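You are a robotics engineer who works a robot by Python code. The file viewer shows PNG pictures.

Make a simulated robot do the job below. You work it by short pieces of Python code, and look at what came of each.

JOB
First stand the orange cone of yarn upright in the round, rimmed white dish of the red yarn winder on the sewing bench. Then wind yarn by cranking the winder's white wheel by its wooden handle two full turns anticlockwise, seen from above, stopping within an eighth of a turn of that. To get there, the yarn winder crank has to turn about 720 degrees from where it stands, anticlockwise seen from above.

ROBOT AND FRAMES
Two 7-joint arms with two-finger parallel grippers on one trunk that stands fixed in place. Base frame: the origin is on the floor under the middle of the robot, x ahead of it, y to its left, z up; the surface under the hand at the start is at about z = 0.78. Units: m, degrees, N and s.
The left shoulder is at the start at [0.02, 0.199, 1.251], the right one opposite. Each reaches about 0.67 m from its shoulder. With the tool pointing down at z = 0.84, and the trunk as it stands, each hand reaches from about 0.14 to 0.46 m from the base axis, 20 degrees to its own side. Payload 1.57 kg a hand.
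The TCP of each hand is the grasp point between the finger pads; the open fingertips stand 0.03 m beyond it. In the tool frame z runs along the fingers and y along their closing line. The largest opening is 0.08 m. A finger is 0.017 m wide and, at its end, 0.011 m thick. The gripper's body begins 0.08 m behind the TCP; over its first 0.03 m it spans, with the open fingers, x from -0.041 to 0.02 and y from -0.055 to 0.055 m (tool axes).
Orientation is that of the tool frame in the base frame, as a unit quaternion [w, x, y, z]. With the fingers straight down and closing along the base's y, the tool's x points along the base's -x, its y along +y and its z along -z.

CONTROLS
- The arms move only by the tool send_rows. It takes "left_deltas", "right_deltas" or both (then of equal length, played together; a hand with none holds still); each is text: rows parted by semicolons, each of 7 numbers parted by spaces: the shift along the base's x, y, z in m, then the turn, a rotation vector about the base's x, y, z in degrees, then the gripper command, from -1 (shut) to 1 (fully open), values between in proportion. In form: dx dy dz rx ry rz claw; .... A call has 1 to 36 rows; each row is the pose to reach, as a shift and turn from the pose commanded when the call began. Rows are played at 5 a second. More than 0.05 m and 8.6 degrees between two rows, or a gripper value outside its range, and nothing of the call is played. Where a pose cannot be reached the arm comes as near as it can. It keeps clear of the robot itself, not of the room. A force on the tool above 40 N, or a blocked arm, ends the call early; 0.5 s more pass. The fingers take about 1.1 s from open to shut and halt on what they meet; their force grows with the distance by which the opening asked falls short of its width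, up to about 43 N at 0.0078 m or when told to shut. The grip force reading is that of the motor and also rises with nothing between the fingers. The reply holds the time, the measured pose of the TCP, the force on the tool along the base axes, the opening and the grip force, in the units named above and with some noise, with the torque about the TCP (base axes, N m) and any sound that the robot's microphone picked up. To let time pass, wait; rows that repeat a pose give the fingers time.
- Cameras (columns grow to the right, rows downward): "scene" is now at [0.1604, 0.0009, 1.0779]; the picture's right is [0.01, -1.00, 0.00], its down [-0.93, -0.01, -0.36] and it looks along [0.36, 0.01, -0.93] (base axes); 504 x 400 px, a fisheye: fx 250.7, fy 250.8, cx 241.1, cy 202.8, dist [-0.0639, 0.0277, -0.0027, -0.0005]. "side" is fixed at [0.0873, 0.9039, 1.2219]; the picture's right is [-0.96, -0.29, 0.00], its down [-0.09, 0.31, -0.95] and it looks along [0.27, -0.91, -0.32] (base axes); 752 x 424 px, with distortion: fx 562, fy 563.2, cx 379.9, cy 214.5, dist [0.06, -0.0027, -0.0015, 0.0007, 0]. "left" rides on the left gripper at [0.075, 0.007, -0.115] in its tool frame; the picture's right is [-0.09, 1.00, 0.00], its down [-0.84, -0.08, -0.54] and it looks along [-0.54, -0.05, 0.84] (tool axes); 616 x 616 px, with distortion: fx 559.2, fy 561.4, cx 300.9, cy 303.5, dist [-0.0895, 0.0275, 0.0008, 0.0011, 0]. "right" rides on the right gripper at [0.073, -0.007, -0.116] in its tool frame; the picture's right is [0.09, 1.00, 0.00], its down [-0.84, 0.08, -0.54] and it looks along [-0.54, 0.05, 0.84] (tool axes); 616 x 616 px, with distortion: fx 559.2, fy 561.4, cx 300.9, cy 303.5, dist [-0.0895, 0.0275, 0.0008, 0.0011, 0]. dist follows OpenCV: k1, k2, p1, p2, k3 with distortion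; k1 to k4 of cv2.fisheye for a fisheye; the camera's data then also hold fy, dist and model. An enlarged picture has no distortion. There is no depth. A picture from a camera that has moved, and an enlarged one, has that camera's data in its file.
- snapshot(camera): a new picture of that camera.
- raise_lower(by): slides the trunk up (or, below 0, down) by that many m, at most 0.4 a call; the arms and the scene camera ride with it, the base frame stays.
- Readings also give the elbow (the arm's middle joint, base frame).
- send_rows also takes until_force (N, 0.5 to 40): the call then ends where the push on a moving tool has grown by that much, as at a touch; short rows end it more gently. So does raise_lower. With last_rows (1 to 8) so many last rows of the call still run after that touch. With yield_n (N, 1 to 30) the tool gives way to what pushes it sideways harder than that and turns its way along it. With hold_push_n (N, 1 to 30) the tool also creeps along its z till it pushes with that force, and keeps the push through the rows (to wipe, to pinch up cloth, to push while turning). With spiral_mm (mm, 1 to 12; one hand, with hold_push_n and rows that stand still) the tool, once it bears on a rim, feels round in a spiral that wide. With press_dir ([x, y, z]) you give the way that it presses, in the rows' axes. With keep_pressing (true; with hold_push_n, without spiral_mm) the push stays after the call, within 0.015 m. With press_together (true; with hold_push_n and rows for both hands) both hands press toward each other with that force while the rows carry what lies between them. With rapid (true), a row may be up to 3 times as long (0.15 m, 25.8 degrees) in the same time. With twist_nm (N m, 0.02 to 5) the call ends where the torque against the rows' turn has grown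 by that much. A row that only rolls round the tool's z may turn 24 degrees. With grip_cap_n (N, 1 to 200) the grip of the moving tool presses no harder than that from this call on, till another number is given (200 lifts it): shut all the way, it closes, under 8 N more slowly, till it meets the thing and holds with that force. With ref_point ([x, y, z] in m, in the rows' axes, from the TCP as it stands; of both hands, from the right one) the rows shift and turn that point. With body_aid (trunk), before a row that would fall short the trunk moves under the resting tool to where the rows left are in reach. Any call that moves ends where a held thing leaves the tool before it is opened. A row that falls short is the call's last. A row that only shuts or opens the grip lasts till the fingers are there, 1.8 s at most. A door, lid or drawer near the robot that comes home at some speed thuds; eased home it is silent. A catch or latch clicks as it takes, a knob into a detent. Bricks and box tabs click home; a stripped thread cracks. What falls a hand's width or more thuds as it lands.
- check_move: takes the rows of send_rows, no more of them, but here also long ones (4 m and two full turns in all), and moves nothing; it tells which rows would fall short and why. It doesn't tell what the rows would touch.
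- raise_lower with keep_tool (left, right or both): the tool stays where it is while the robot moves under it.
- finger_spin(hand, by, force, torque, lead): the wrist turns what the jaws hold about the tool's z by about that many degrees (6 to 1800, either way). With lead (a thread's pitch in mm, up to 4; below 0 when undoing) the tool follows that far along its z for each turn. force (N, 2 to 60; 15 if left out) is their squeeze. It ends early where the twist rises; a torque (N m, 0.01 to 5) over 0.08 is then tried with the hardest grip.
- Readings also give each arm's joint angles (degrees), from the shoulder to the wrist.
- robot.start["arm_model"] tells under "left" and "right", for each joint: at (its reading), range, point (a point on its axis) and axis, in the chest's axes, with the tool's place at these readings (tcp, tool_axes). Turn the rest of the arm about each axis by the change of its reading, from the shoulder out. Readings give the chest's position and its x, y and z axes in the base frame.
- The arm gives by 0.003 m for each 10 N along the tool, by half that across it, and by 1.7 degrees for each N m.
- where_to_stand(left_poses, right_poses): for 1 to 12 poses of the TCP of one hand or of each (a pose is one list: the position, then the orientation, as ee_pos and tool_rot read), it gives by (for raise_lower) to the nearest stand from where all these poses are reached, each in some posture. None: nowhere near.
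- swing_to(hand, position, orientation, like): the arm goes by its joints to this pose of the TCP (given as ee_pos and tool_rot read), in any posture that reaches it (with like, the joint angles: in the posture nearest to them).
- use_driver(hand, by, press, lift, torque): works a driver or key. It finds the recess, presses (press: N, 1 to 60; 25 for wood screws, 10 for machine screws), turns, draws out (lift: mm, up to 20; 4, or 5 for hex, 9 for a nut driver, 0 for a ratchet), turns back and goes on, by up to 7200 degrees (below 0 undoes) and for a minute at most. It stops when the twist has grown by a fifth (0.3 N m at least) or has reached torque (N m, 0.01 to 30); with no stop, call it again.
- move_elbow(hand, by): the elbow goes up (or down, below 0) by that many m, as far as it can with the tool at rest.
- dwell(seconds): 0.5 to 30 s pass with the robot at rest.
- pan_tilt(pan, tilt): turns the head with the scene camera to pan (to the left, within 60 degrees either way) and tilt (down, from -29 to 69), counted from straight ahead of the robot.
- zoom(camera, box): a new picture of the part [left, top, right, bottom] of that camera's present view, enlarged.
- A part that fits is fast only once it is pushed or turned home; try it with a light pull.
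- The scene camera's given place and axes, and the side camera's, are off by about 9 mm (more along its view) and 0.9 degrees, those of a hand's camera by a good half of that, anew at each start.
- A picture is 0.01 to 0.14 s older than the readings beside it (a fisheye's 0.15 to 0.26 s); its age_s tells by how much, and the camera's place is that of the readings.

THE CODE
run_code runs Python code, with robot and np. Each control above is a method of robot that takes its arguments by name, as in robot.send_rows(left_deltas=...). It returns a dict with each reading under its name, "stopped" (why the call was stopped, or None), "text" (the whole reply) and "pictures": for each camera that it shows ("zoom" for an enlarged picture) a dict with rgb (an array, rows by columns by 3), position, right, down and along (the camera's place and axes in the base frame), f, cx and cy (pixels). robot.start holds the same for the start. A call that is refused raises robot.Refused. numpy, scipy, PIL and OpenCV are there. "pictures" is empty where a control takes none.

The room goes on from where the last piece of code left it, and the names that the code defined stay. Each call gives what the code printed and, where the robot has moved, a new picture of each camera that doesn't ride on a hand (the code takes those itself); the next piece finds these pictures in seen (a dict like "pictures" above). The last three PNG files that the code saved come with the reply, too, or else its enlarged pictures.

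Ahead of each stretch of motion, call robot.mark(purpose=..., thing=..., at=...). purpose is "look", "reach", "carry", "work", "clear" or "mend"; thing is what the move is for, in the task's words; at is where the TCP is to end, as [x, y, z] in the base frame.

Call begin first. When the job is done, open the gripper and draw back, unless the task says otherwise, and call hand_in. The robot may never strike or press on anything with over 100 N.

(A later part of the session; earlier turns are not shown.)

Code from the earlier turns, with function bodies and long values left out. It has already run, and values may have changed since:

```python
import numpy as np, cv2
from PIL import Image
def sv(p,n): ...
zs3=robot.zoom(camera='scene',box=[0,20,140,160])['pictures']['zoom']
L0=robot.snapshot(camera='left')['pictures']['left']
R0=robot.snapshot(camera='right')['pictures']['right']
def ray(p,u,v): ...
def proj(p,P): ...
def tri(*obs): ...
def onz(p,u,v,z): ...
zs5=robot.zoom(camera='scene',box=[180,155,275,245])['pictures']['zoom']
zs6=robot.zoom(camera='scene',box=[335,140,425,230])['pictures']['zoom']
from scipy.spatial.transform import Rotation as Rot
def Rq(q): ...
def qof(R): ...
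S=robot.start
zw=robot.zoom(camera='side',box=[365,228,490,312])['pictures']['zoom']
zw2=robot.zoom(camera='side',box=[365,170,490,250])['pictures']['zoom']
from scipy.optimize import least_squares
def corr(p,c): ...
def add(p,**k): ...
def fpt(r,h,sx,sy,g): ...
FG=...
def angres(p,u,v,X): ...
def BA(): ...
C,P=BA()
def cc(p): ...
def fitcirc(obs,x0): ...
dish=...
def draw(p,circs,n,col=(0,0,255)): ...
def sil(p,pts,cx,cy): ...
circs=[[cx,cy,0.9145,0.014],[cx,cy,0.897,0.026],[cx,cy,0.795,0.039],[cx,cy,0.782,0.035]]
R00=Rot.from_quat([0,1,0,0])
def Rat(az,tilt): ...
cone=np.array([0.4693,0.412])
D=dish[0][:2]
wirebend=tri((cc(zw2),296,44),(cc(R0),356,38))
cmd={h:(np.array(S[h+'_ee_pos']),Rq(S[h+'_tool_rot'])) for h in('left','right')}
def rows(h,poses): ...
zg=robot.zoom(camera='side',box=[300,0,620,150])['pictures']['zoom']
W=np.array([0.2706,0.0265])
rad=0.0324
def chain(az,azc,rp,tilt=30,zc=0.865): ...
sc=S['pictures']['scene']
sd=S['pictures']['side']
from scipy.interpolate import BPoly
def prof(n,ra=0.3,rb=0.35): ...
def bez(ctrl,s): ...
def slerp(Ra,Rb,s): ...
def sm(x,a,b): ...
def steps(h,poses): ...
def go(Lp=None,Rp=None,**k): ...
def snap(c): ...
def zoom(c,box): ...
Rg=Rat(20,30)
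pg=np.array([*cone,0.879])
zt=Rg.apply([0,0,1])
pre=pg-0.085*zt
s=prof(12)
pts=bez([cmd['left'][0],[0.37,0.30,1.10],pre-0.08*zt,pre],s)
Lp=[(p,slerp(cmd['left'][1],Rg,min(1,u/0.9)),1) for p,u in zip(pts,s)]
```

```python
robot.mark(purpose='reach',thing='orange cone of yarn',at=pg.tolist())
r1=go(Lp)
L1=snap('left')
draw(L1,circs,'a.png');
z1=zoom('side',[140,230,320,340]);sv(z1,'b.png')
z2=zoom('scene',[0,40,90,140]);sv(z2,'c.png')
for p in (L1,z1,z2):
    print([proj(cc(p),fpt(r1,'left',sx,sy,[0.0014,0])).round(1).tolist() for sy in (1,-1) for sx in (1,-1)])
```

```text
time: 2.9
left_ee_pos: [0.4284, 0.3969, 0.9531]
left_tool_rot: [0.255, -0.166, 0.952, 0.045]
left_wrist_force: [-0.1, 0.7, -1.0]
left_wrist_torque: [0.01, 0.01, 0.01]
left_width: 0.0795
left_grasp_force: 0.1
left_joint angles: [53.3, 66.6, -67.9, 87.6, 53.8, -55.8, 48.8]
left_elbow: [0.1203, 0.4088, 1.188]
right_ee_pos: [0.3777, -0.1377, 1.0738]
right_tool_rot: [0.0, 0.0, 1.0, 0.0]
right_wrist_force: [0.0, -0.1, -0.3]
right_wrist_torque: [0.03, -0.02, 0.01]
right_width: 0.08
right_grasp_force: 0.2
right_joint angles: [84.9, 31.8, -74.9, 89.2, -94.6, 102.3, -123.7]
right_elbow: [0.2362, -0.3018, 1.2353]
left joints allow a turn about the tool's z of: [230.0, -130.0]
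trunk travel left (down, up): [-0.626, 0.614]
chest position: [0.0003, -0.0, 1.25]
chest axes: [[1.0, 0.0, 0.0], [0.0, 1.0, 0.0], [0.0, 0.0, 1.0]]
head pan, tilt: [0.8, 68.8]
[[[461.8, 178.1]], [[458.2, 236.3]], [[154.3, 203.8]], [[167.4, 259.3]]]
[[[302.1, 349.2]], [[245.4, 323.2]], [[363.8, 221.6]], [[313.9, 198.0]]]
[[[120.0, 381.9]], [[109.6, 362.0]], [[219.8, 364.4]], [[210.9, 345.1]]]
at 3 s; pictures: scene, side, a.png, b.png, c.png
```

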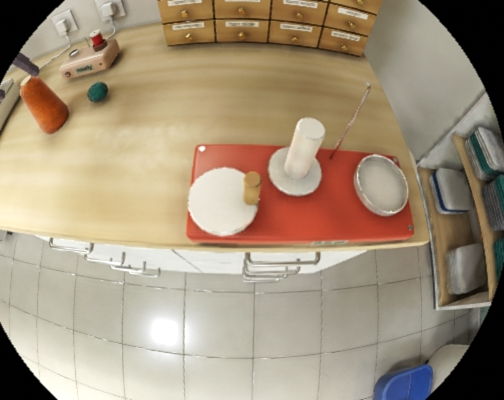

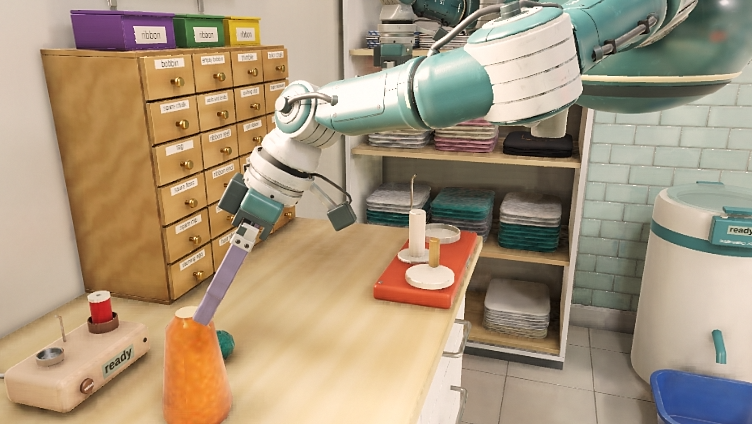

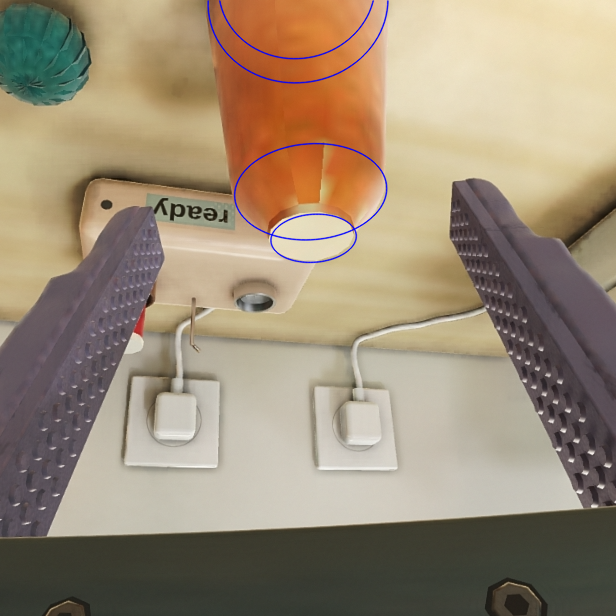

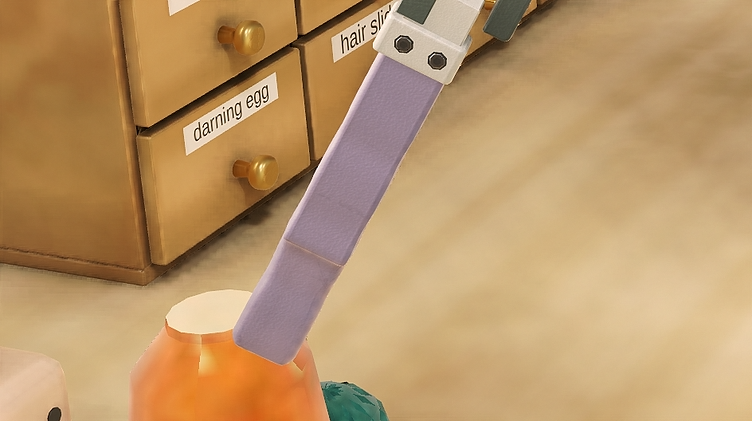

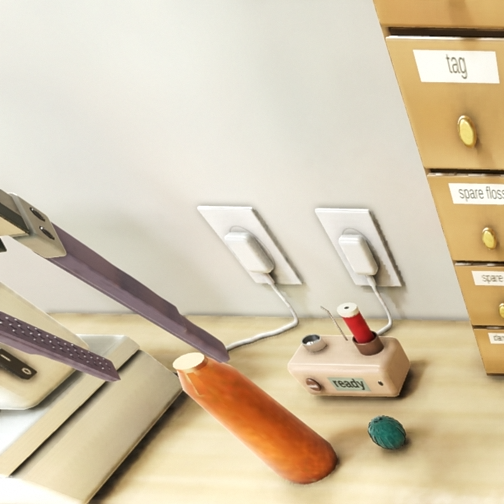

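```python
for p,r in ((L0,S),(L1,r1)):
    Ri=Rq(r['left_tool_rot']).inv()
    print(Ri.apply(p['position']-np.array(r['left_ee_pos'])),Ri.apply(p['along']),Ri.apply(p['right']))
    print([proj(cc(p),fpt(r,'left',sx,sy,[0.0014,0])).round(1).tolist() for sy in (1,-1) for sx in (1,-1)])
add(L1,cone=(312,237),ball=(40,54))
FG+=[(z2,r1,'left',1,1,119,379),(z2,r1,'left',-1,1,109,359),(L1,r1,'left',1,1,453,181),(L1,r1,'left',1,-1,151,207),(L1,r1,'left',-1,1,450,237),(L1,r1,'left',-1,-1,164,260)]
C,P=BA()
```

```text
[ 0.0748  0.0069 -0.117 ] [-0.5381 -0.0467  0.8416] [-0.0932  0.9956 -0.0044]
[[[452.0, 180.5]], [[449.1, 237.5]], [[151.2, 206.9]], [[164.4, 261.2]]]
[ 0.0734  0.0056 -0.1142] [-0.5398 -0.0493  0.8403] [-0.0911  0.9959 -0.    ]
[[[461.8, 178.1]], [[458.2, 236.3]], [[154.3, 203.8]], [[167.4, 259.3]]]
rms 0.45394247385446135 max 2.556117948829795 g [ 0.0015 -0.0001]
scene [-0.0058 -0.002  -0.0126] [ 0.5359  0.506  -0.1795]
side [-0.0012  0.004   0.0017] [ 0.6201 -0.4747 -0.0003]
left [-0.0003  0.007   0.0061] [ 0.1492  0.177  -0.1704]
right [0.0014 0.0025 0.0065] [-0.0856 -0.2857 -0.4575]
k00 [0.6577 0.1273 0.8107] [0.0019 0.0012 0.002 ]
k01 [0.6571 0.0097 0.8111] [0.0019 0.0011 0.0021]
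k02 [ 0.6569 -0.1083  0.8112] [0.002  0.0014 0.0023]
k03 [ 0.6567 -0.2262  0.8111] [0.0023 0.0019 0.0025]
k10 [0.6569 0.1274 0.8768] [0.0018 0.0011 0.0018]
k11 [0.6565 0.0096 0.8773] [0.0017 0.001  0.0019]
k12 [ 0.6564 -0.1082  0.8766] [0.0019 0.0013 0.0021]
k13 [ 0.6559 -0.2263  0.8772] [0.0021 0.0018 0.0023]
k20 [0.6563 0.1277 0.9426] [0.0017 0.001  0.0017]
k21 [0.6566 0.0095 0.9428] [0.0016 0.001  0.0018]
k22 [ 0.6569 -0.1084  0.9425] [0.0018 0.0012 0.002 ]
k23 [ 0.6561 -0.2265  0.9428] [0.0021 0.0017 0.0021]
sFL [0.3482 0.0601 0.8093] [0.001  0.001  0.0019]
sFR [ 0.3472 -0.2374  0.8102] [0.0014 0.0016 0.0031]
wtip [ 0.3292 -0.109   0.9592] [0.0007 0.0006 0.0019]
spin [ 0.315  -0.064   0.9014] [0.0011 0.0012 0.002 ]
sNR [ 0.2363 -0.2379  0.8093] [0.0014 0.0029 0.0029]
htop [ 0.2701 -0.0055  0.8722] [0.001  0.0012 0.002 ]
cone [0.4701 0.4132 0.9126] [0.0013 0.0007 0.0015]
ball [0.5108 0.3017 0.7992] [0.0016 0.001  0.0019]
spool [0.6581 0.3483 0.8764] [0.0021 0.0016 0.0018]
at 3 s; pictures: none, as the robot has not moved
```

```python
cone=np.array([0.4700,0.4130]);pg=np.array([*cone,0.877])
s=prof(6);pts=bez([cmd['left'][0],pg],s)
robot.mark(purpose='reach',thing='orange cone of yarn',at=pg.tolist())
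r2=go([(p,Rg,1) for p in pts]+[(pg,Rg,-1)],grip_cap_n=25)
L2=snap('left');sv(L2,'a.png')
z1=zoom('side',[110,280,300,424]);sv(z1,'b.png')
z2=zoom('scene',[0,40,90,140]);sv(z2,'c.png')
```

```text
time: 5.8
left_ee_pos: [0.47, 0.4116, 0.8775]
left_tool_rot: [0.256, -0.167, 0.951, 0.047]
left_wrist_force: [0.4, 0.0, 0.4]
left_wrist_torque: [-0.09, -0.03, -0.01]
left_width: 0.0613
left_grasp_force: 24.4
left_joint angles: [53.1, 48.0, -71.6, 52.4, 58.7, -41.1, 33.9]
left_elbow: [0.1696, 0.3623, 1.1523]
right_ee_pos: [0.3778, -0.1377, 1.0738]
right_tool_rot: [0.0, 0.0, 1.0, 0.0]
right_wrist_force: [-0.8, 0.2, -0.2]
right_wrist_torque: [0.0, -0.01, -0.04]
right_width: 0.08
right_grasp_force: 0.0
right_joint angles: [85.0, 31.8, -74.9, 89.2, -94.6, 102.3, -123.7]
right_elbow: [0.2362, -0.3018, 1.2353]
left joints allow a turn about the tool's z of: [210.0, -150.0]
trunk travel left (down, up): [-0.626, 0.614]
chest position: [-0.0007, -0.0009, 1.2503]
chest axes: [[1.0, 0.0, 0.0001], [0.0, 1.0, -0.0001], [-0.0001, 0.0001, 1.0]]
head pan, tilt: [0.8, 68.8]
at 6 s; pictures: scene, side, a.png, b.png, c.png
```

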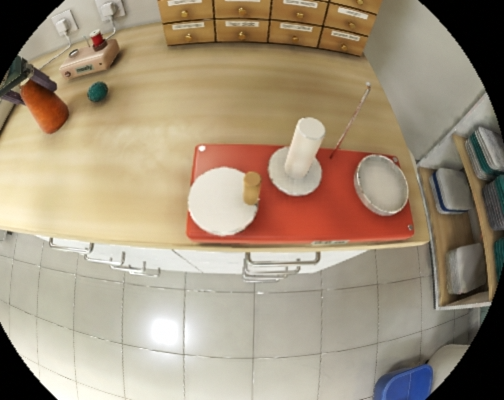

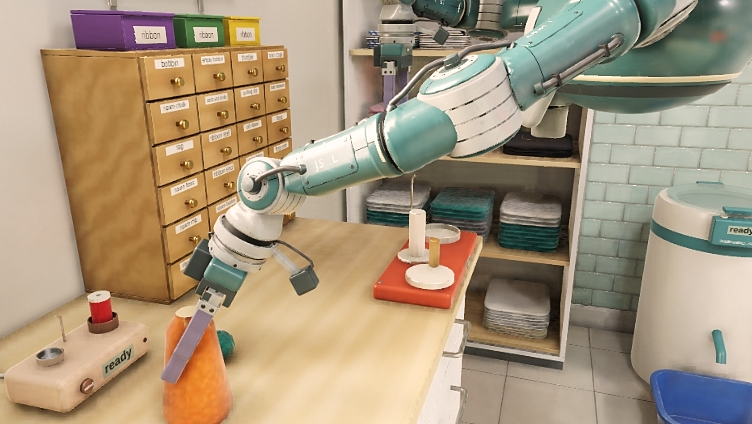

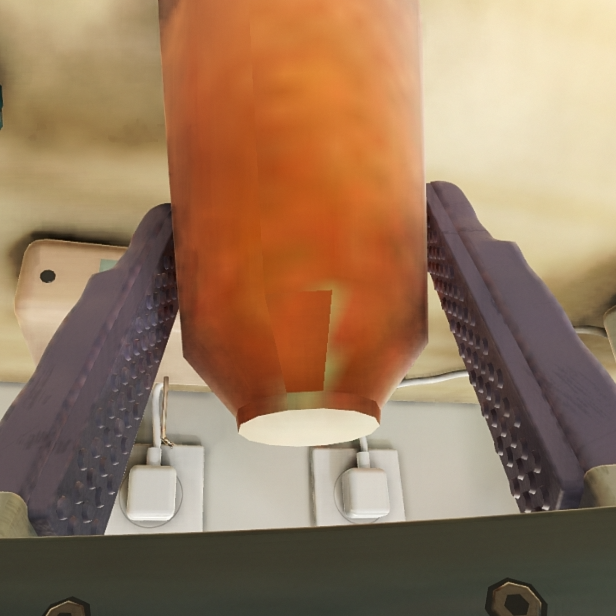

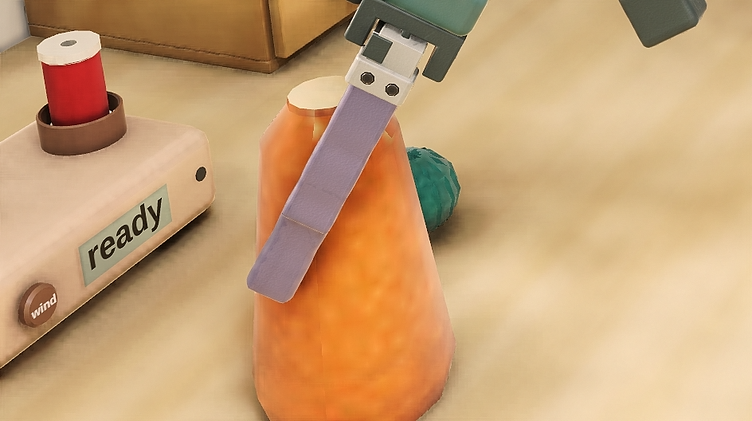

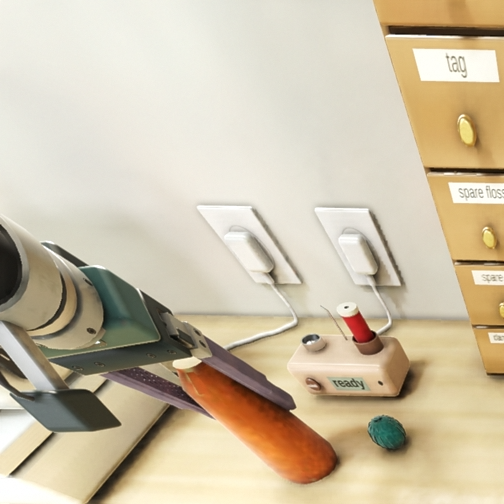

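```python
dish=fitcirc([(zs6,[(200,146),(150,155),(115,182),(100,230),(113,285),(150,333),(200,365),(260,378),(310,369),(350,335),(364,290),(350,237),(310,190),(260,159)]),
 (zw2,[(380,284),(430,281),(480,286),(520,299),(547,323),(520,348),(480,357),(445,360),(370,350)])],[0.29,-0.185,0.82,0.045])
print(dish);D=dish[0][:2]
from scipy.interpolate import BSpline
def bsp(ctrl,s,k=3,w=None):
    ctrl=np.array(ctrl,float);n=len(ctrl);t=np.r_[[0]*k,np.linspace(0,1,n-k+1),[1]*k]
    pts=BSpline(t,ctrl,k)(np.linspace(0,1,2000))
    l=np.r_[0,np.cumsum(np.linalg.norm(np.diff(pts,axis=0),axis=1))]
    return np.stack([np.interp(s*l[-1],l,pts[:,i]) for i in range(3)],1)
wb=np.array([0.3393,-0.1195,0.9485])
obst=[(p,0.003) for p in np.linspace(wb,P['wtip'],5)]+[(p,0.003) for p in np.linspace(wb,[wb[0],wb[1],0.81],15)]+[(P['spin']-[0,0,d],0.018) for d in (0.005,0.03,0.06)]
def boxd(q,lo,hi): return np.linalg.norm(np.maximum(0,np.maximum(np.array(lo)-q,q-np.array(hi))))
def clear(p,R,held=True,obs=None,hw=0.055):
    out=[]
    for o,r in (obs or obst):
        q=R.inv().apply(o-p)
        e=o-p;dc=np.hypot(max(0,np.hypot(e[0],e[1])-0.04),max(0,-0.1-e[2],e[2]-0.036)) if held else 1
        out.append([dc-r,boxd(q,[-.009,-hw,-.08],[.009,hw,.03])-r,boxd(q,[-.041,-.055,-.15],[.025,.055,-.08])-r,np.linalg.norm(q-[0.082,0.003,-0.125])-0.035-r])
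    return np.min(out,0)
Rd=Rat(-52,30);ph=np.array([*D,0.945])
s=prof(26,0.25,0.45)
pts=bsp([pg,pg+[0,0,0.07],[0.45,0.35,1.04],[0.39,0.10,1.095],[0.335,-0.10,1.10],[D[0],D[1]-0.003,1.09],[*D,1.02],ph],s)
Lp=[(p,Rat(20-72*sm(u,0.04,0.86),30),-1) for p,u in zip(pts,s)]
pr=np.array([0.335,-0.335,1.0738]);sr=np.r_[prof(10),np.ones(16)]
Rp=[(cmd['right'][0]+(pr-cmd['right'][0])*u,cmd['right'][1],1) for u in sr]
for p,R,g in Lp: print(p,clear(p,R))
print(steps('left',Lp),robot.check_move(left_deltas=rows('left',Lp+[([*D,0.90],Rd,-1)]),right_deltas=rows('right',Rp+Rp[-1:]))['text'])
```

```text
(array([ 0.2996, -0.1948,  0.82  ,  0.0449]), np.float64(0.8887569902616675))
[0.47   0.4129 0.8823] [0.4435 0.4138 0.396  0.3853]
[0.4697 0.412  0.8979] [0.4426 0.4149 0.3993 0.3865]
[0.4684 0.4079 0.9225] [0.4382 0.4151 0.4025 0.3871]
[0.4651 0.3968 0.9534] [0.4267 0.4116 0.4013 0.3854]
[0.4589 0.3755 0.9853] [0.4045 0.4006 0.3912 0.3794]
[0.4503 0.3443 1.0132] [0.3725 0.3781 0.374  0.3686]
[0.4406 0.3071 1.0348] [0.3359 0.3465 0.3531 0.3551]
[0.4306 0.2673 1.0511] [0.2977 0.3109 0.3316 0.3412]
[0.4203 0.2263 1.0638] [0.2591 0.2756 0.3114 0.3276]
[0.41   0.1845 1.0737] [0.2209 0.2421 0.2933 0.3144]
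[0.3994 0.1423 1.0816] [0.1839 0.2117 0.2767 0.3013]
[0.3887 0.0999 1.0878] [0.149  0.186  0.2569 0.2882]
[0.3776 0.0574 1.0924] [0.1182 0.1535 0.2398 0.275 ]
[0.3662 0.0148 1.0955] [0.0933 0.127  0.2257 0.2578]
[ 0.3544 -0.0277  1.0973] [0.0561 0.1102 0.2151 0.2389]
[ 0.3423 -0.0695  1.0977] [0.0355 0.1056 0.2081 0.221 ]
[ 0.3299 -0.1099  1.0966] [0.0344 0.1043 0.2004 0.2058]
[ 0.3174 -0.1477  1.092 ] [0.0298 0.1036 0.1906 0.1928]
[ 0.3062 -0.179   1.0762] [0.0346 0.0962 0.1721 0.1763]
[ 0.3012 -0.1918  1.046 ] [0.0388 0.0774 0.1423 0.1515]
[ 0.3    -0.1944  1.0164] [0.0416 0.0574 0.1135 0.1288]
[ 0.2997 -0.1948  0.9913] [0.0421 0.0453 0.0892 0.1112]
[ 0.2997 -0.1949  0.9713] [0.0422 0.0368 0.0701 0.0988]
[ 0.2996 -0.1948  0.9568] [0.0421 0.031  0.0566 0.0909]
[ 0.2996 -0.1948  0.948 ] [0.0421 0.0279 0.0486 0.0867]
[ 0.2996 -0.1948  0.945 ] [0.0421 0.0269 0.0461 0.0854]
(np.float64(0.04417786558038479), np.float64(6.766367305249975)) every row is in reach
at 6 s; pictures: scene, side
```

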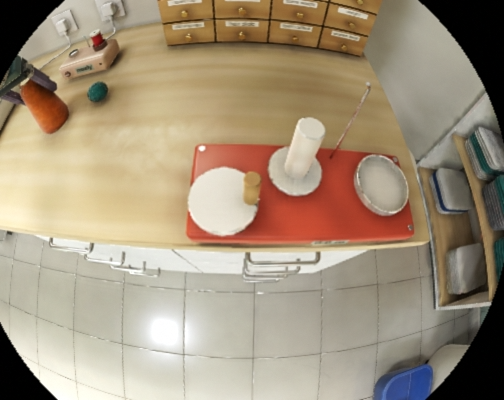

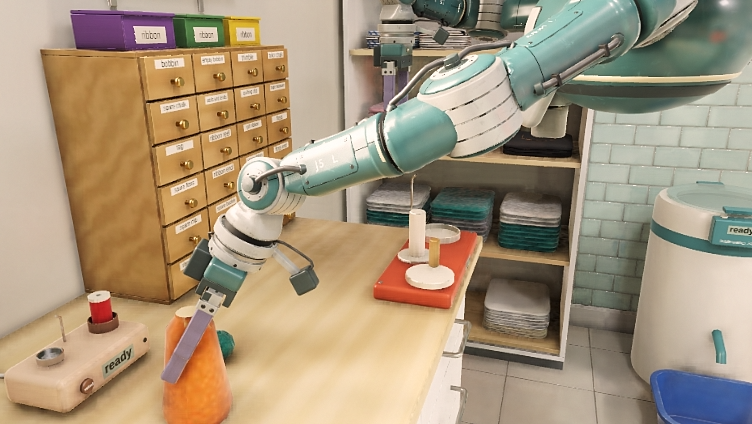

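```python
robot.mark(purpose='carry',thing='orange cone of yarn',at=[float(D[0]),float(D[1]),0.908])
r3=go(Lp,Rp)
L3=snap('left');sv(L3,'a.png')
z3=zoom('side',[360,150,510,260])
z4=zoom('scene',[320,80,470,230])
sv(z3,'b.png');sv(z4,'c.png')
```

```text
time: 11.3
left_ee_pos: [0.298, -0.1955, 0.9449]
left_tool_rot: [0.235, 0.424, 0.867, -0.112]
left_wrist_force: [0.6, 0.0, -2.2]
left_wrist_torque: [0.04, 0.0, 0.02]
left_width: 0.0612
left_grasp_force: 24.1
left_joint angles: [65.1, -16.2, -95.6, 74.7, 44.7, -63.7, 46.9]
left_elbow: [0.2203, 0.1079, 1.1542]
right_ee_pos: [0.3371, -0.3347, 1.0729]
right_tool_rot: [0.0, 0.0, 1.0, 0.0]
right_wrist_force: [0.0, 0.6, 0.2]
right_wrist_torque: [0.02, 0.01, 0.0]
right_width: 0.08
right_grasp_force: 0.2
right_joint angles: [80.8, 68.3, -70.4, 96.6, -92.2, 101.4, -152.5]
right_elbow: [0.131, -0.4094, 1.2415]
left joints allow a turn about the tool's z of: [230.0, -30.0]
right joints allow a turn about the tool's z of: [320.0, -20.0]
trunk travel left (down, up): [-0.626, 0.614]
chest position: [-0.0008, -0.0009, 1.2502]
chest axes: [[1.0, 0.0, -0.0001], [0.0, 1.0, 0.0], [0.0001, 0.0, 1.0]]
head pan, tilt: [0.8, 68.8]
at 11 s; pictures: scene, side, a.png, b.png, c.png
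```

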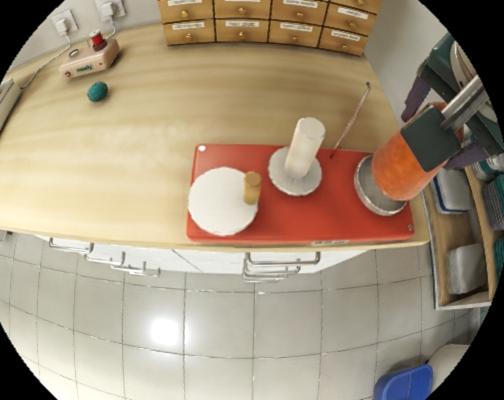

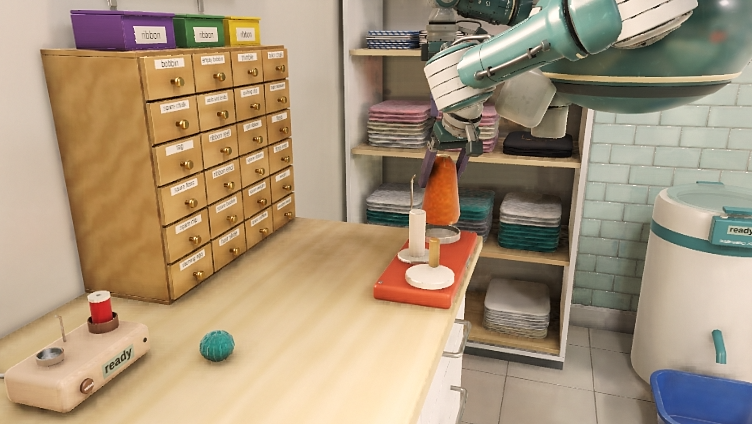

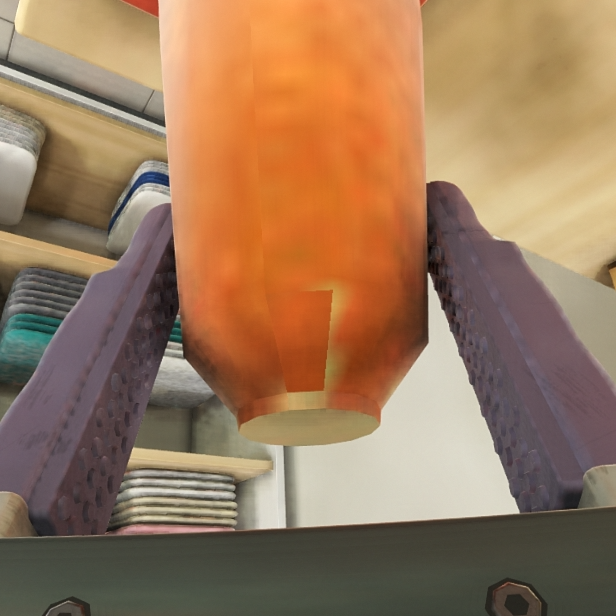

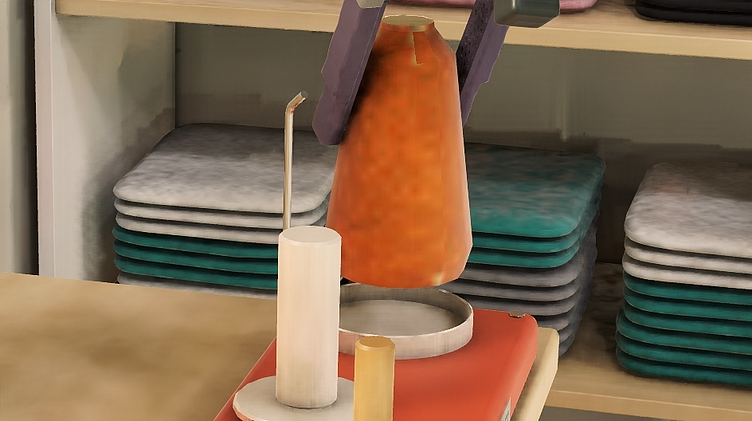

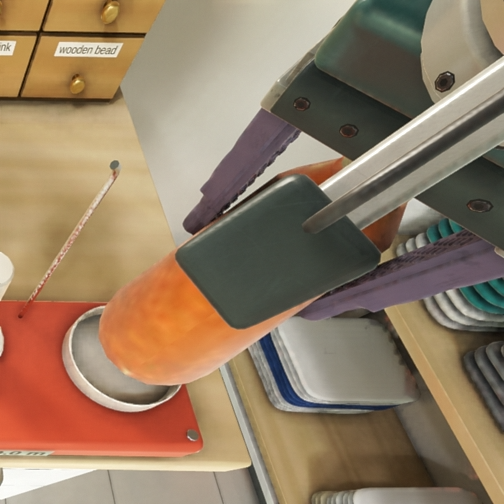

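```python
z4=zoom('scene',[335,125,440,230]);z3=zoom('side',[385,175,505,250])
t=np.array(r3['left_ee_pos']);zb=t[2]-0.0985
cs=[[t[0],t[1],zb,0.034],[t[0],t[1],zb+0.015,0.039],[t[0],t[1],zb+0.1336,0.014],dish[0]]
draw(z3,cs,'a.png');draw(z4,cs,'b.png');sv(z4,'c.png')
print(z4['position'],zs6['position'],z4['along'],zs6['along'])
```

```text
[0.1603 0.0009 1.0772] [0.1604 0.0009 1.0779] [ 0.3622  0.0052 -0.9321] [ 0.3623  0.0053 -0.932 ]
at 11 s; pictures: a.png, b.png, c.png
```

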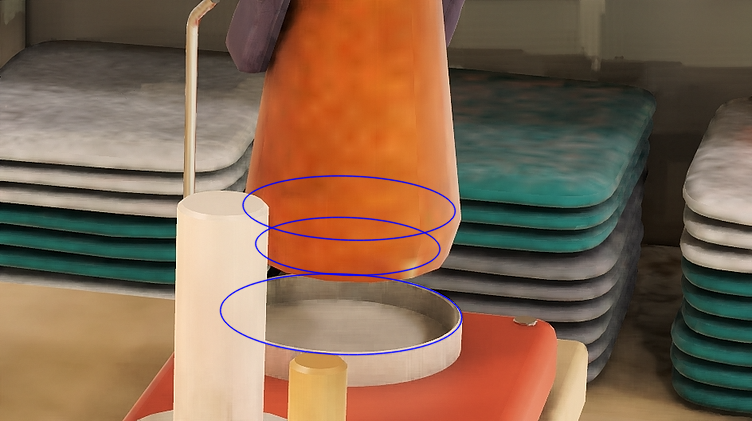

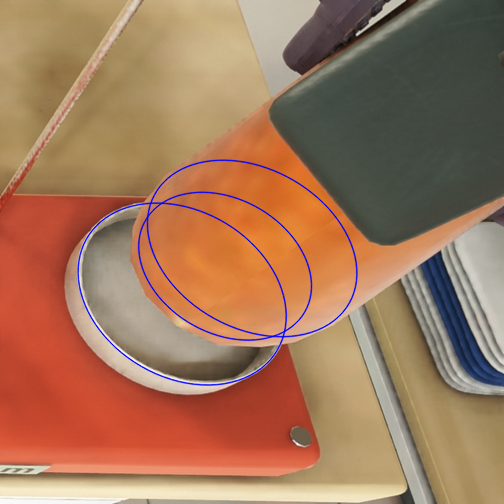

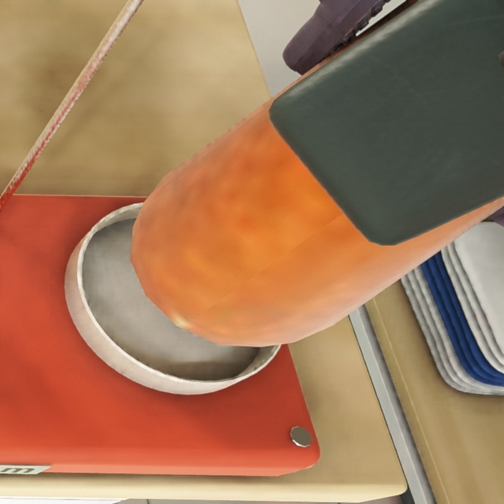

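```python
def conesil(p,x):
    th=np.linspace(0,2*np.pi,120);pts=[]
    for dz,r in ((0,x[3]),(x[4],0.0393),(0.117,0.026),(0.134,0.014)):
        pts.append(np.stack([x[0]+r*np.cos(th),x[1]+r*np.sin(th),x[2]+dz+0*th],1))
    return cv2.convexHull(proj(cc(p),np.concatenate(pts)).astype(np.float32))
ob=[(z3,[(460,222),(452,120),(443,20),(448,252),(400,279),(350,282),(300,276),(249,170),(260,90)]),
    (z4,[(260,107),(220,136),(175,170),(146,202),(131,245),(144,291),(175,323),(215,341),(260,346),(310,337),(360,309),(420,268)])]
def res(x): return [cv2.pointPolygonTest(conesil(p,x),(float(u),float(v)),True) for p,pts in ob for u,v in pts]+[(x[3]-0.035)/0.002,(x[4]-0.013)/0.003]
s_=least_squares(res,[t[0],t[1],zb,0.035,0.014],diff_step=1e-3,x_scale=0.001);print(s_.x,np.round(s_.fun,1),t)
d2=fitcirc([(z4,[(130,206),(100,219),(79,250),(79,288),(100,327),(140,362),(180,379),(220,382),(255,370),(278,348)]),(z3,[(290,276),(380,275),(430,287),(461,315),(430,343),(390,352),(280,347)])],dish[0]);print(d2)
```

```text
[ 0.2959 -0.1934  0.8453  0.0348  0.0191] [-4.  -0.  -1.  -1.1 -1.  -1.3 -1.6 -1.7 -3.9 -1.8 -1.9 -0.9 -3.  -0.1
  1.2  1.7  2.7 -0.4 -1.4 -2.4 -3.8 -0.1  2. ] [ 0.298  -0.1955  0.9449]
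(array([ 0.3004, -0.195 ,  0.8202,  0.045 ]), np.float64(1.1393399852546366))
at 11 s; pictures: none, as the robot has not moved
```

```python
tx=ph[:2]+[0.003,-0.0007]
robot.mark(purpose='carry',thing='orange cone of yarn',at=[float(tx[0]),float(tx[1]),0.909])
zs=np.r_[np.arange(0.940,0.914,-0.005),0.912,0.909,0.906,0.903]
Lp=[([*(ph[:2]+(tx-ph[:2])*min(1,(i+1)/3)),z],Rd,-1) for i,z in enumerate(zs)]
r4=go(Lp,until_force=3)
z4=zoom('scene',[335,125,440,230]);z3=zoom('side',[375,165,515,255]);sv(z3,'a.png');sv(z4,'b.png')
```

```text
time: 13.6
left_ee_pos: [0.3015, -0.196, 0.9122]
left_tool_rot: [0.234, 0.424, 0.867, -0.113]
left_wrist_force: [-0.1, -0.2, 1.0]
left_wrist_torque: [0.0, 0.04, -0.02]
left_width: 0.0612
left_grasp_force: 23.6
left_joint angles: [60.8, -17.4, -97.9, 67.9, 42.5, -58.3, 44.7]
left_elbow: [0.2112, 0.1053, 1.1356]
right_ee_pos: [0.3372, -0.3348, 1.0729]
right_tool_rot: [0.0, 0.0, 1.0, 0.0]
right_wrist_force: [-0.2, 0.2, -0.8]
right_wrist_torque: [-0.01, 0.0, 0.03]
right_width: 0.08
right_grasp_force: 0.1
right_joint angles: [80.7, 68.3, -70.4, 96.6, -92.2, 101.3, -152.6]
right_elbow: [0.131, -0.4094, 1.2415]
left joints allow a turn about the tool's z of: [230.0, 0.0]
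trunk travel left (down, up): [-0.625, 0.615]
chest position: [-0.0007, -0.0009, 1.2502]
chest axes: [[1.0, 0.0, 0.0], [0.0, 1.0, 0.0], [0.0, 0.0, 1.0]]
head pan, tilt: [0.8, 68.8]
stopped in row 9 (left hand): the force on the tool changed by as much as was asked; the commanded pose now lies on the row's line, as far along as the tool got
at 14 s; pictures: scene, side, a.png, b.png
```

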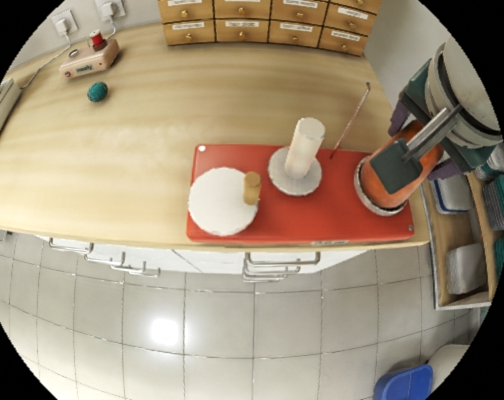

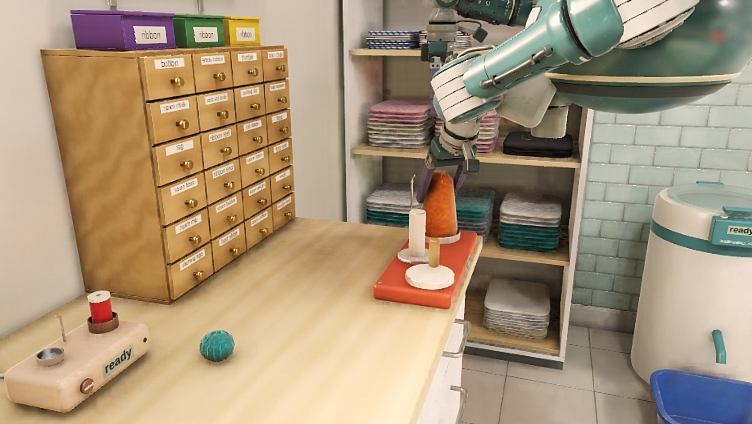

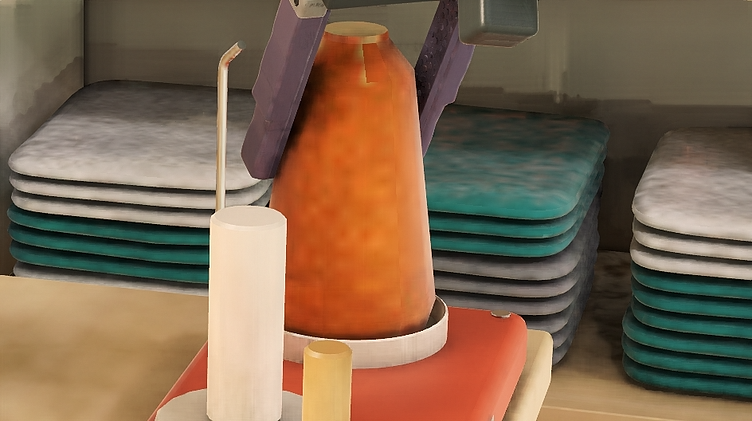

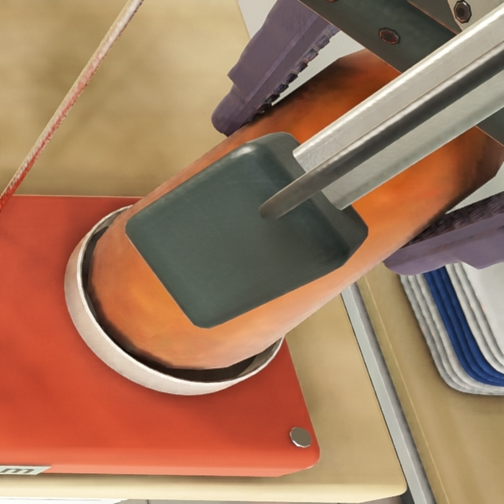

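```python
cmd['left']=(np.array([*tx,0.9122]),Rd)
p0=cmd['left'][0].copy();zt=Rd.apply([0,0,1])
pc=p0-0.07*zt+[0,0,0.03]
s=prof(5,0.4,0.3);Lc=[(p0,Rd,1)]+[(p,Rd,1) for p in bez([p0,pc],s)]
H=np.array([0.2703,-0.0056]);Rc=Rat(-52,0);ph2=np.array([*H,0.93])
s=prof(10,0.25,0.45);pts=bsp([pc,pc+[-0.012,0.03,0.022],[0.262,-0.06,1.025],[*H,0.995],ph2],s)
Lr=[(p,Rat(-52,30*(1-sm(u,0.0,0.85))),1-0.9*sm(u,0.1,0.8)) for p,u in zip(pts,s)]
cob=[(np.array([*D,z]),r) for z,r in ((0.935,0.018),(0.92,0.028),(0.90,0.03),(0.88,0.033))]
for p,R,g in Lc+Lr: print(p,clear(p,R,False),clear(p,R,False,cob))
print(steps('left',Lc+Lr))
Lk=[([W[0]+rad*np.cos(np.radians(a)),W[1]+rad*np.sin(np.radians(a)),0.865],Rc,-1) for a in range(-90,271,24)]
print(robot.check_move(left_deltas=rows('left',Lc+Lr+Lk))['text'])
```

```text
[ 0.3026 -0.1955  0.9122] [0.982  0.0183 0.0204 0.0722] [ 0.967  -0.03    0.0411  0.081 ]
[ 0.3005 -0.1928  0.9213] [0.982  0.0187 0.0269 0.0768] [ 0.967  -0.0293  0.0507  0.0881]
[ 0.2953 -0.1861  0.9431] [0.982  0.0201 0.047  0.0902] [ 0.967  -0.028   0.0738  0.1063]
[ 0.2895 -0.1787  0.9675] [0.982  0.0222 0.0716 0.1082] [ 0.967  -0.0104  0.0996  0.1279]
[ 0.2839 -0.1715  0.9912] [0.982  0.0248 0.0964 0.1278] [0.967  0.0147 0.1247 0.1499]
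[ 0.2811 -0.1679  1.0028] [0.982  0.029  0.1086 0.138 ] [0.967  0.027  0.137  0.1609]
[ 0.2784 -0.1606  1.0077] [0.982  0.0266 0.1158 0.1452] [0.967  0.035  0.145  0.1699]
[ 0.2725 -0.1392  1.017 ] [0.982  0.0257 0.1336 0.1638] [0.967  0.053  0.1627 0.1931]
[ 0.2679 -0.11    1.0218] [0.982  0.0389 0.1489 0.1843] [0.967  0.0733 0.1752 0.2191]
[ 0.266  -0.0799  1.0201] [0.982  0.0537 0.1522 0.1999] [0.967  0.0919 0.1787 0.2399]
[ 0.2663 -0.0504  1.0131] [0.982  0.0729 0.1471 0.21  ] [0.967  0.1094 0.1768 0.2547]
[ 0.268  -0.0251  0.9973] [0.982  0.0686 0.1346 0.2113] [0.967  0.1244 0.1691 0.26  ]
[ 0.2695 -0.0112  0.9729] [0.982  0.0583 0.1159 0.1992] [0.967  0.1315 0.1555 0.2539]
[ 0.2702 -0.0066  0.9503] [0.982  0.0502 0.101  0.1836] [0.967  0.1332 0.1432 0.2452]
[ 0.2703 -0.0057  0.9352] [0.982  0.0471 0.0919 0.1729] [0.967  0.1317 0.1346 0.2387]
[ 0.2703 -0.0056  0.93  ] [0.982  0.0467 0.089  0.1692] [0.967  0.131  0.1317 0.2363]
(np.float64(0.03025371278907904), np.float64(6.914949009262428))
left hand would fall short: row 9, 10 (row 9: the arm would meet the robot's body; short by 0.018 m and 3.0 degrees; another posture of the arm reaches the last pose; with body_aid the robot looks for a place from which the rows are in reach)
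at 14 s; pictures: scene, side
```

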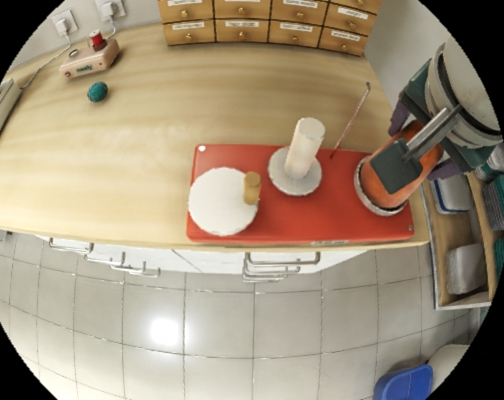

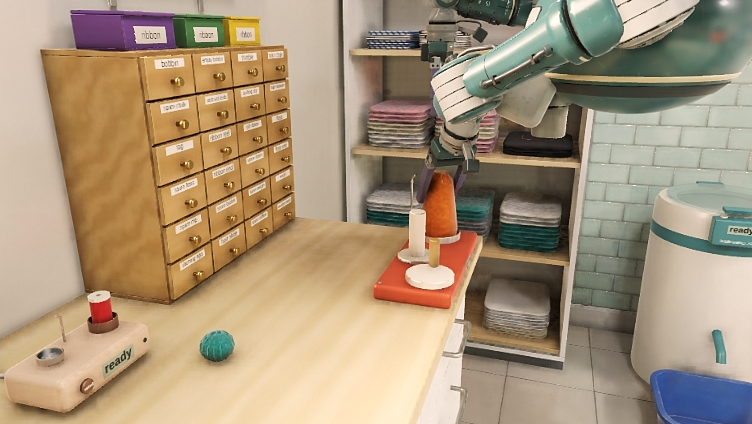

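```python
pc=p0+[-0.010,0.013,0.10]
s=prof(5,0.4,0.3);Lc=[(p0,Rd,1)]+[(p,Rd,1) for p in bez([p0,pc],s)]
azc=-60;Rc=Rat(azc,0)
s=prof(10,0.25,0.45);pts=bsp([pc,pc+[0,0.03,0.03],[0.295,-0.06,1.045],[H[0]+0.008,H[1],1.0],ph2],s)
Lr=[(p,Rat(-52+(azc+52)*sm(u,0,0.5),30*(1-sm(u,0.0,0.85))),1-0.9*sm(u,0.1,0.8)) for p,u in zip(pts,s)]
for p,R,g in Lc+Lr: print(p,clear(p,R,False)[1:],clear(p,R,False,cob)[1:])
print(steps('left',Lc+Lr))
Lk=[([W[0]+rad*np.cos(np.radians(a)),W[1]+rad*np.sin(np.radians(a)),0.865],Rc,-1) for a in range(-90,271,24)]
print(np.min([clear(np.array(p),R,False,hw=0.03) for p,R,g in Lk],0))
print(robot.check_move(left_deltas=rows('left',Lc+Lr+Lk))['text'])
```

```text
[ 0.3026 -0.1955  0.9122] [0.0183 0.0204 0.0722] [-0.03    0.0411  0.081 ]
[ 0.3016 -0.1942  0.9222] [0.0195 0.0268 0.0756] [-0.028   0.0505  0.0869]
[ 0.2992 -0.1911  0.9464] [0.024  0.0473 0.087 ] [-0.0266  0.0734  0.1028]
[ 0.2966 -0.1876  0.9732] [0.031  0.0729 0.1036] [-0.0103  0.0989  0.1226]
[ 0.2939 -0.1842  0.9994] [0.0389 0.0987 0.1226] [0.0162 0.1237 0.1432]
[ 0.2926 -0.1825  1.0122] [0.0452 0.1114 0.1326] [0.0292 0.1359 0.1535]
[ 0.2927 -0.1748  1.0191] [0.0449 0.119  0.1392] [0.0371 0.145  0.163 ]
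[ 0.2928 -0.1511  1.0322] [0.043  0.1374 0.1565] [0.0564 0.1664 0.1885]
[ 0.2927 -0.118   1.0388] [0.0464 0.1554 0.1775] [0.0751 0.1839 0.2184]
[ 0.2914 -0.084   1.0365] [0.0532 0.1624 0.1957] [0.0937 0.1883 0.2431]
[ 0.288  -0.0517  1.0264] [0.0659 0.1551 0.2086] [0.1123 0.1858 0.2599]
[ 0.2824 -0.0254  1.0059] [0.0711 0.1387 0.2109] [0.1281 0.1762 0.2647]
[ 0.2769 -0.0115  0.978 ] [0.0577 0.1181 0.2003] [0.1363 0.1614 0.2576]
[ 0.2731 -0.0067  0.9527] [0.049  0.1024 0.184 ] [0.1395 0.1487 0.2485]
[ 0.271  -0.0057  0.9359] [0.0463 0.093  0.1728] [0.1388 0.14   0.2417]
[ 0.2703 -0.0056  0.93  ] [0.0461 0.09   0.1688] [0.1383 0.137  0.2392]
(np.float64(0.03407523240488578), np.float64(7.303170366987114))
[0.982  0.0414 0.0378 0.1243]
every row is in reach
at 14 s; pictures: scene, side
```

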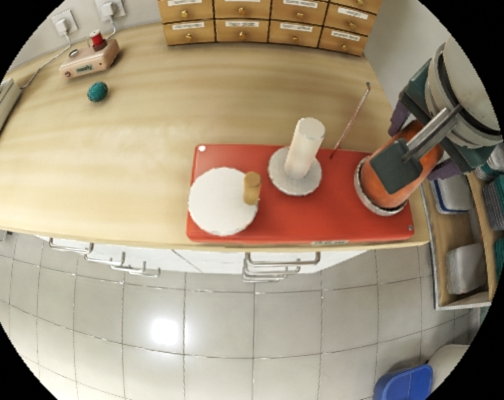

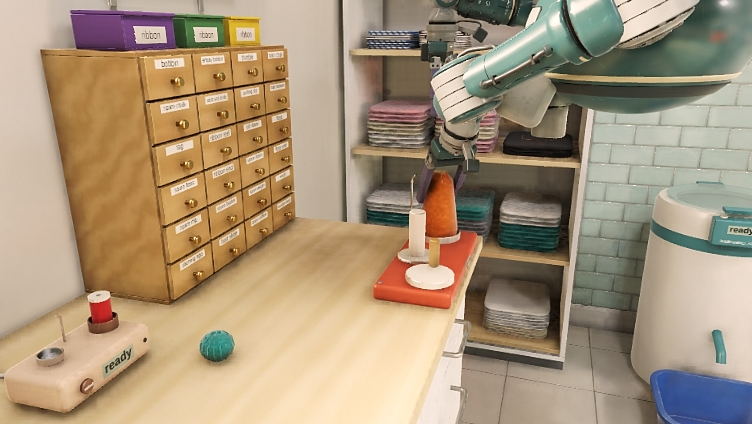

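```python
robot.mark(purpose='clear',thing='orange cone of yarn',at=pc.tolist())
r5=go(Lc)
if not r5['stopped'] and r5['left_width']>0.075:
    robot.mark(purpose='reach',thing="wooden handle of the winder's white wheel",at=[*H.tolist(),0.865])
    r6=go(Lr)
L6=snap('left');sv(L6,'a.png')
z5=zoom('side',[350,160,510,310]);sv(z5,'b.png')
z6=zoom('scene',[170,70,440,260]);sv(z6,'c.png')
```

```text
time: 15.6
left_ee_pos: [0.2923, -0.1835, 1.0141]
left_tool_rot: [0.233, 0.424, 0.868, -0.113]
left_wrist_force: [-1.0, 0.4, 0.5]
left_wrist_torque: [0.03, 0.01, -0.03]
left_width: 0.08
left_grasp_force: 0.1
left_joint angles: [71.8, -12.5, -87.0, 87.9, 49.6, -75.7, 48.5]
left_elbow: [0.2388, 0.1225, 1.1798]
right_ee_pos: [0.3372, -0.3348, 1.0729]
right_tool_rot: [0.0, 0.0, 1.0, 0.0]
right_wrist_force: [0.4, -0.6, 0.0]
right_wrist_torque: [-0.03, 0.0, 0.02]
right_width: 0.08
right_grasp_force: 0.1
right_joint angles: [80.7, 68.3, -70.3, 96.6, -92.1, 101.3, -152.6]
right_elbow: [0.131, -0.4094, 1.2415]
left joints allow a turn about the tool's z of: [150.0, -80.0]
trunk travel left (down, up): [-0.625, 0.615]
chest position: [-0.0007, -0.0009, 1.2502]
chest axes: [[1.0, 0.0, 0.0001], [0.0, 1.0, 0.0], [-0.0001, 0.0, 1.0]]
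head pan, tilt: [0.8, 68.8]
time: 17.9
left_ee_pos: [0.2703, -0.0071, 0.9312]
left_tool_rot: [0.003, 0.501, 0.866, 0.004]
left_wrist_force: [-0.5, -0.2, 1.4]
left_wrist_torque: [-0.01, -0.01, 0.04]
left_width: 0.0458
left_grasp_force: 0.1
left_joint angles: [68.7, 9.3, -92.5, 98.1, 68.0, -87.5, 29.7]
left_elbow: [0.2435, 0.2132, 1.164]
right_ee_pos: [0.3372, -0.3348, 1.0729]
right_tool_rot: [0.0, 0.0, 1.0, 0.0]
right_wrist_force: [0.2, -0.1, 0.0]
right_wrist_torque: [0.01, -0.03, 0.0]
right_width: 0.08
right_grasp_force: 0.1
right_joint angles: [80.8, 68.3, -70.3, 96.6, -92.1, 101.4, -152.5]
right_elbow: [0.131, -0.4094, 1.2415]
left joints allow a turn about the tool's z of: [200.0, -160.0]
trunk travel left (down, up): [-0.625, 0.615]
chest position: [-0.0007, -0.0009, 1.2501]
chest axes: [[1.0, 0.0, 0.0], [0.0, 1.0, 0.0], [0.0, 0.0, 1.0]]
head pan, tilt: [0.8, 68.8]
at 18 s; pictures: scene, side, a.png, b.png, c.png
```

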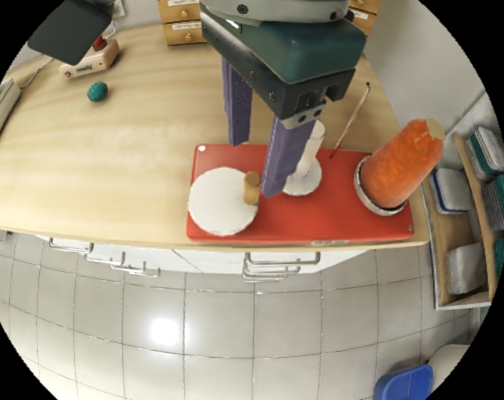

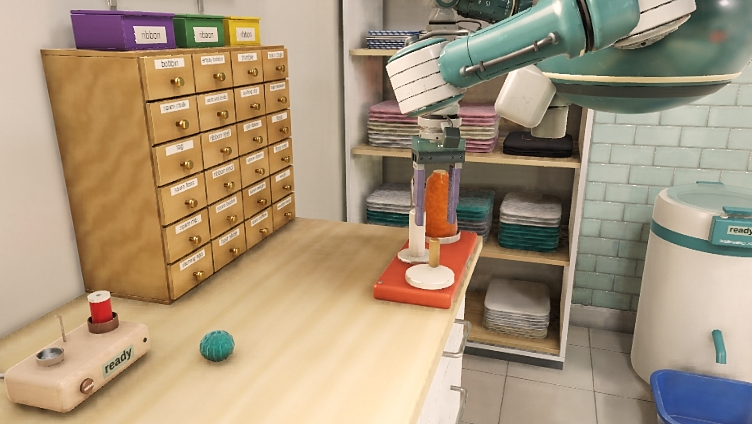

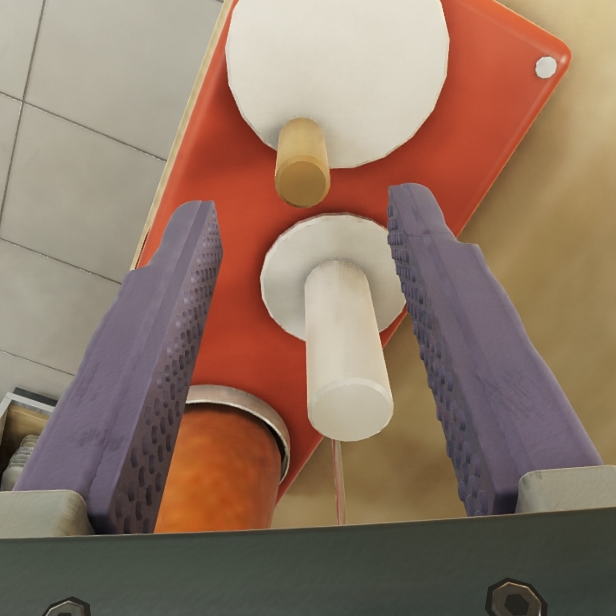

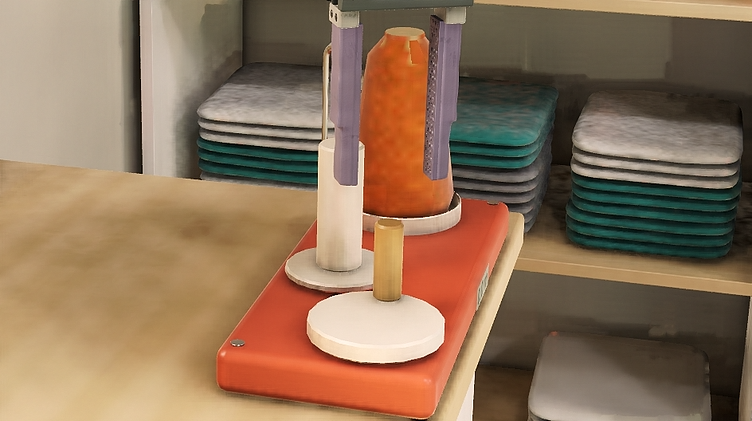

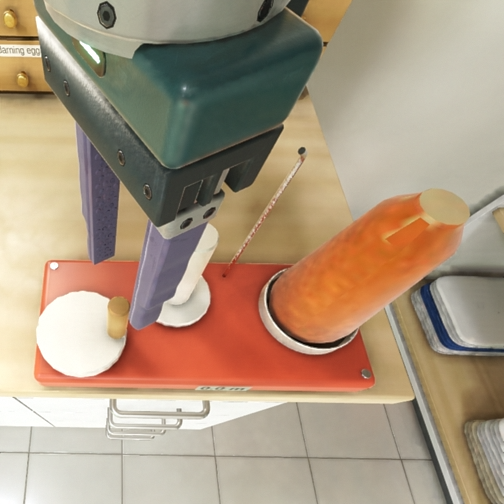

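```python
wheel=fitcirc([(zs5,[(242,85),(190,91),(140,110),(97,145),(62,192),(48,260),(60,320),(100,380),(290,92),(335,113)]),
 (zw,[(265,232),(285,203),(330,184),(375,179),(445,186),(490,207),(510,233),(490,264),(440,278),(385,282),(320,270),(280,252)])],[0.27,0.025,0.825,0.04])
print(wheel)
pts=np.array([onz(cc(L6),u,v,wheel[0][2]) for u,v in [(233,12),(226,48),(229,84),(241,115),(263,142),(356,167),(387,156),(414,135),(435,108),(447,75),(449,38),(441,2)]])
s_=least_squares(lambda x:np.hypot(pts[:,0]-x[0],pts[:,1]-x[1])-x[2],[0.27,0.026,0.04]);print(s_.x,s_.fun)
print('htop',onz(cc(L6),302.5,184,0.8722),tri((cc(L6),302.5,184),(cc(zs5),388,145),(cc(zw),411,56)))
print('screw',onz(cc(L6),546,67,0.8093),P['sFL'],'spin',onz(cc(L6),350,413,0.9014),P['spin'])
print([proj(cc(L6),fpt(r6,'left',sx,sy,[0.0014,0])).round(1).tolist() for sy in (1,-1) for sx in (1,-1)])
z7=zoom('scene',[190,110,310,230]);im=z7['rgb'].copy()
for sy in (1,-1):
    for sx in (1,-1):
        u=proj(cc(z7),fpt(r6,'left',sx,sy,[0.0014,0]))[0];cv2.circle(im,(int(round(u[0])),int(round(u[1]))),2,(0,255,0),-1)
Image.fromarray(im).save('a.png')
z8=zoom('side',[375,200,500,270]);im=z8['rgb'].copy()
for sy in (1,-1):
    for sx in (1,-1):
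        u=proj(cc(z8),fpt(r6,'left',sx,sy,[0.0014,0]))[0];cv2.circle(im,(int(round(u[0])),int(round(u[1]))),2,(0,255,0),-1)
Image.fromarray(im).save('b.png')
```

```text
(array([0.27  , 0.0267, 0.8203, 0.0421]), np.float64(1.1135643293922712))
[0.2716 0.026  0.0428] [ 0.     -0.0001 -0.      0.0001  0.     -0.0001  0.     -0.0002  0.0002
  0.0001 -0.0001  0.0001]
htop [ 0.2714 -0.0069  0.8722] (array([ 0.2706, -0.0062,  0.872 ]), [np.float64(0.0010587662405272555), np.float64(0.0008027761558784971), np.float64(0.00042282956253882894)])
screw [0.3508 0.0598 0.8093] [0.3482 0.0601 0.8093] spin [ 0.3172 -0.0666  0.9014] [ 0.315  -0.064   0.9014]
[[[386.8, 184.0]], [[387.4, 240.1]], [[210.9, 199.0]], [[220.8, 253.5]]]
at 18 s; pictures: a.png, b.png
```

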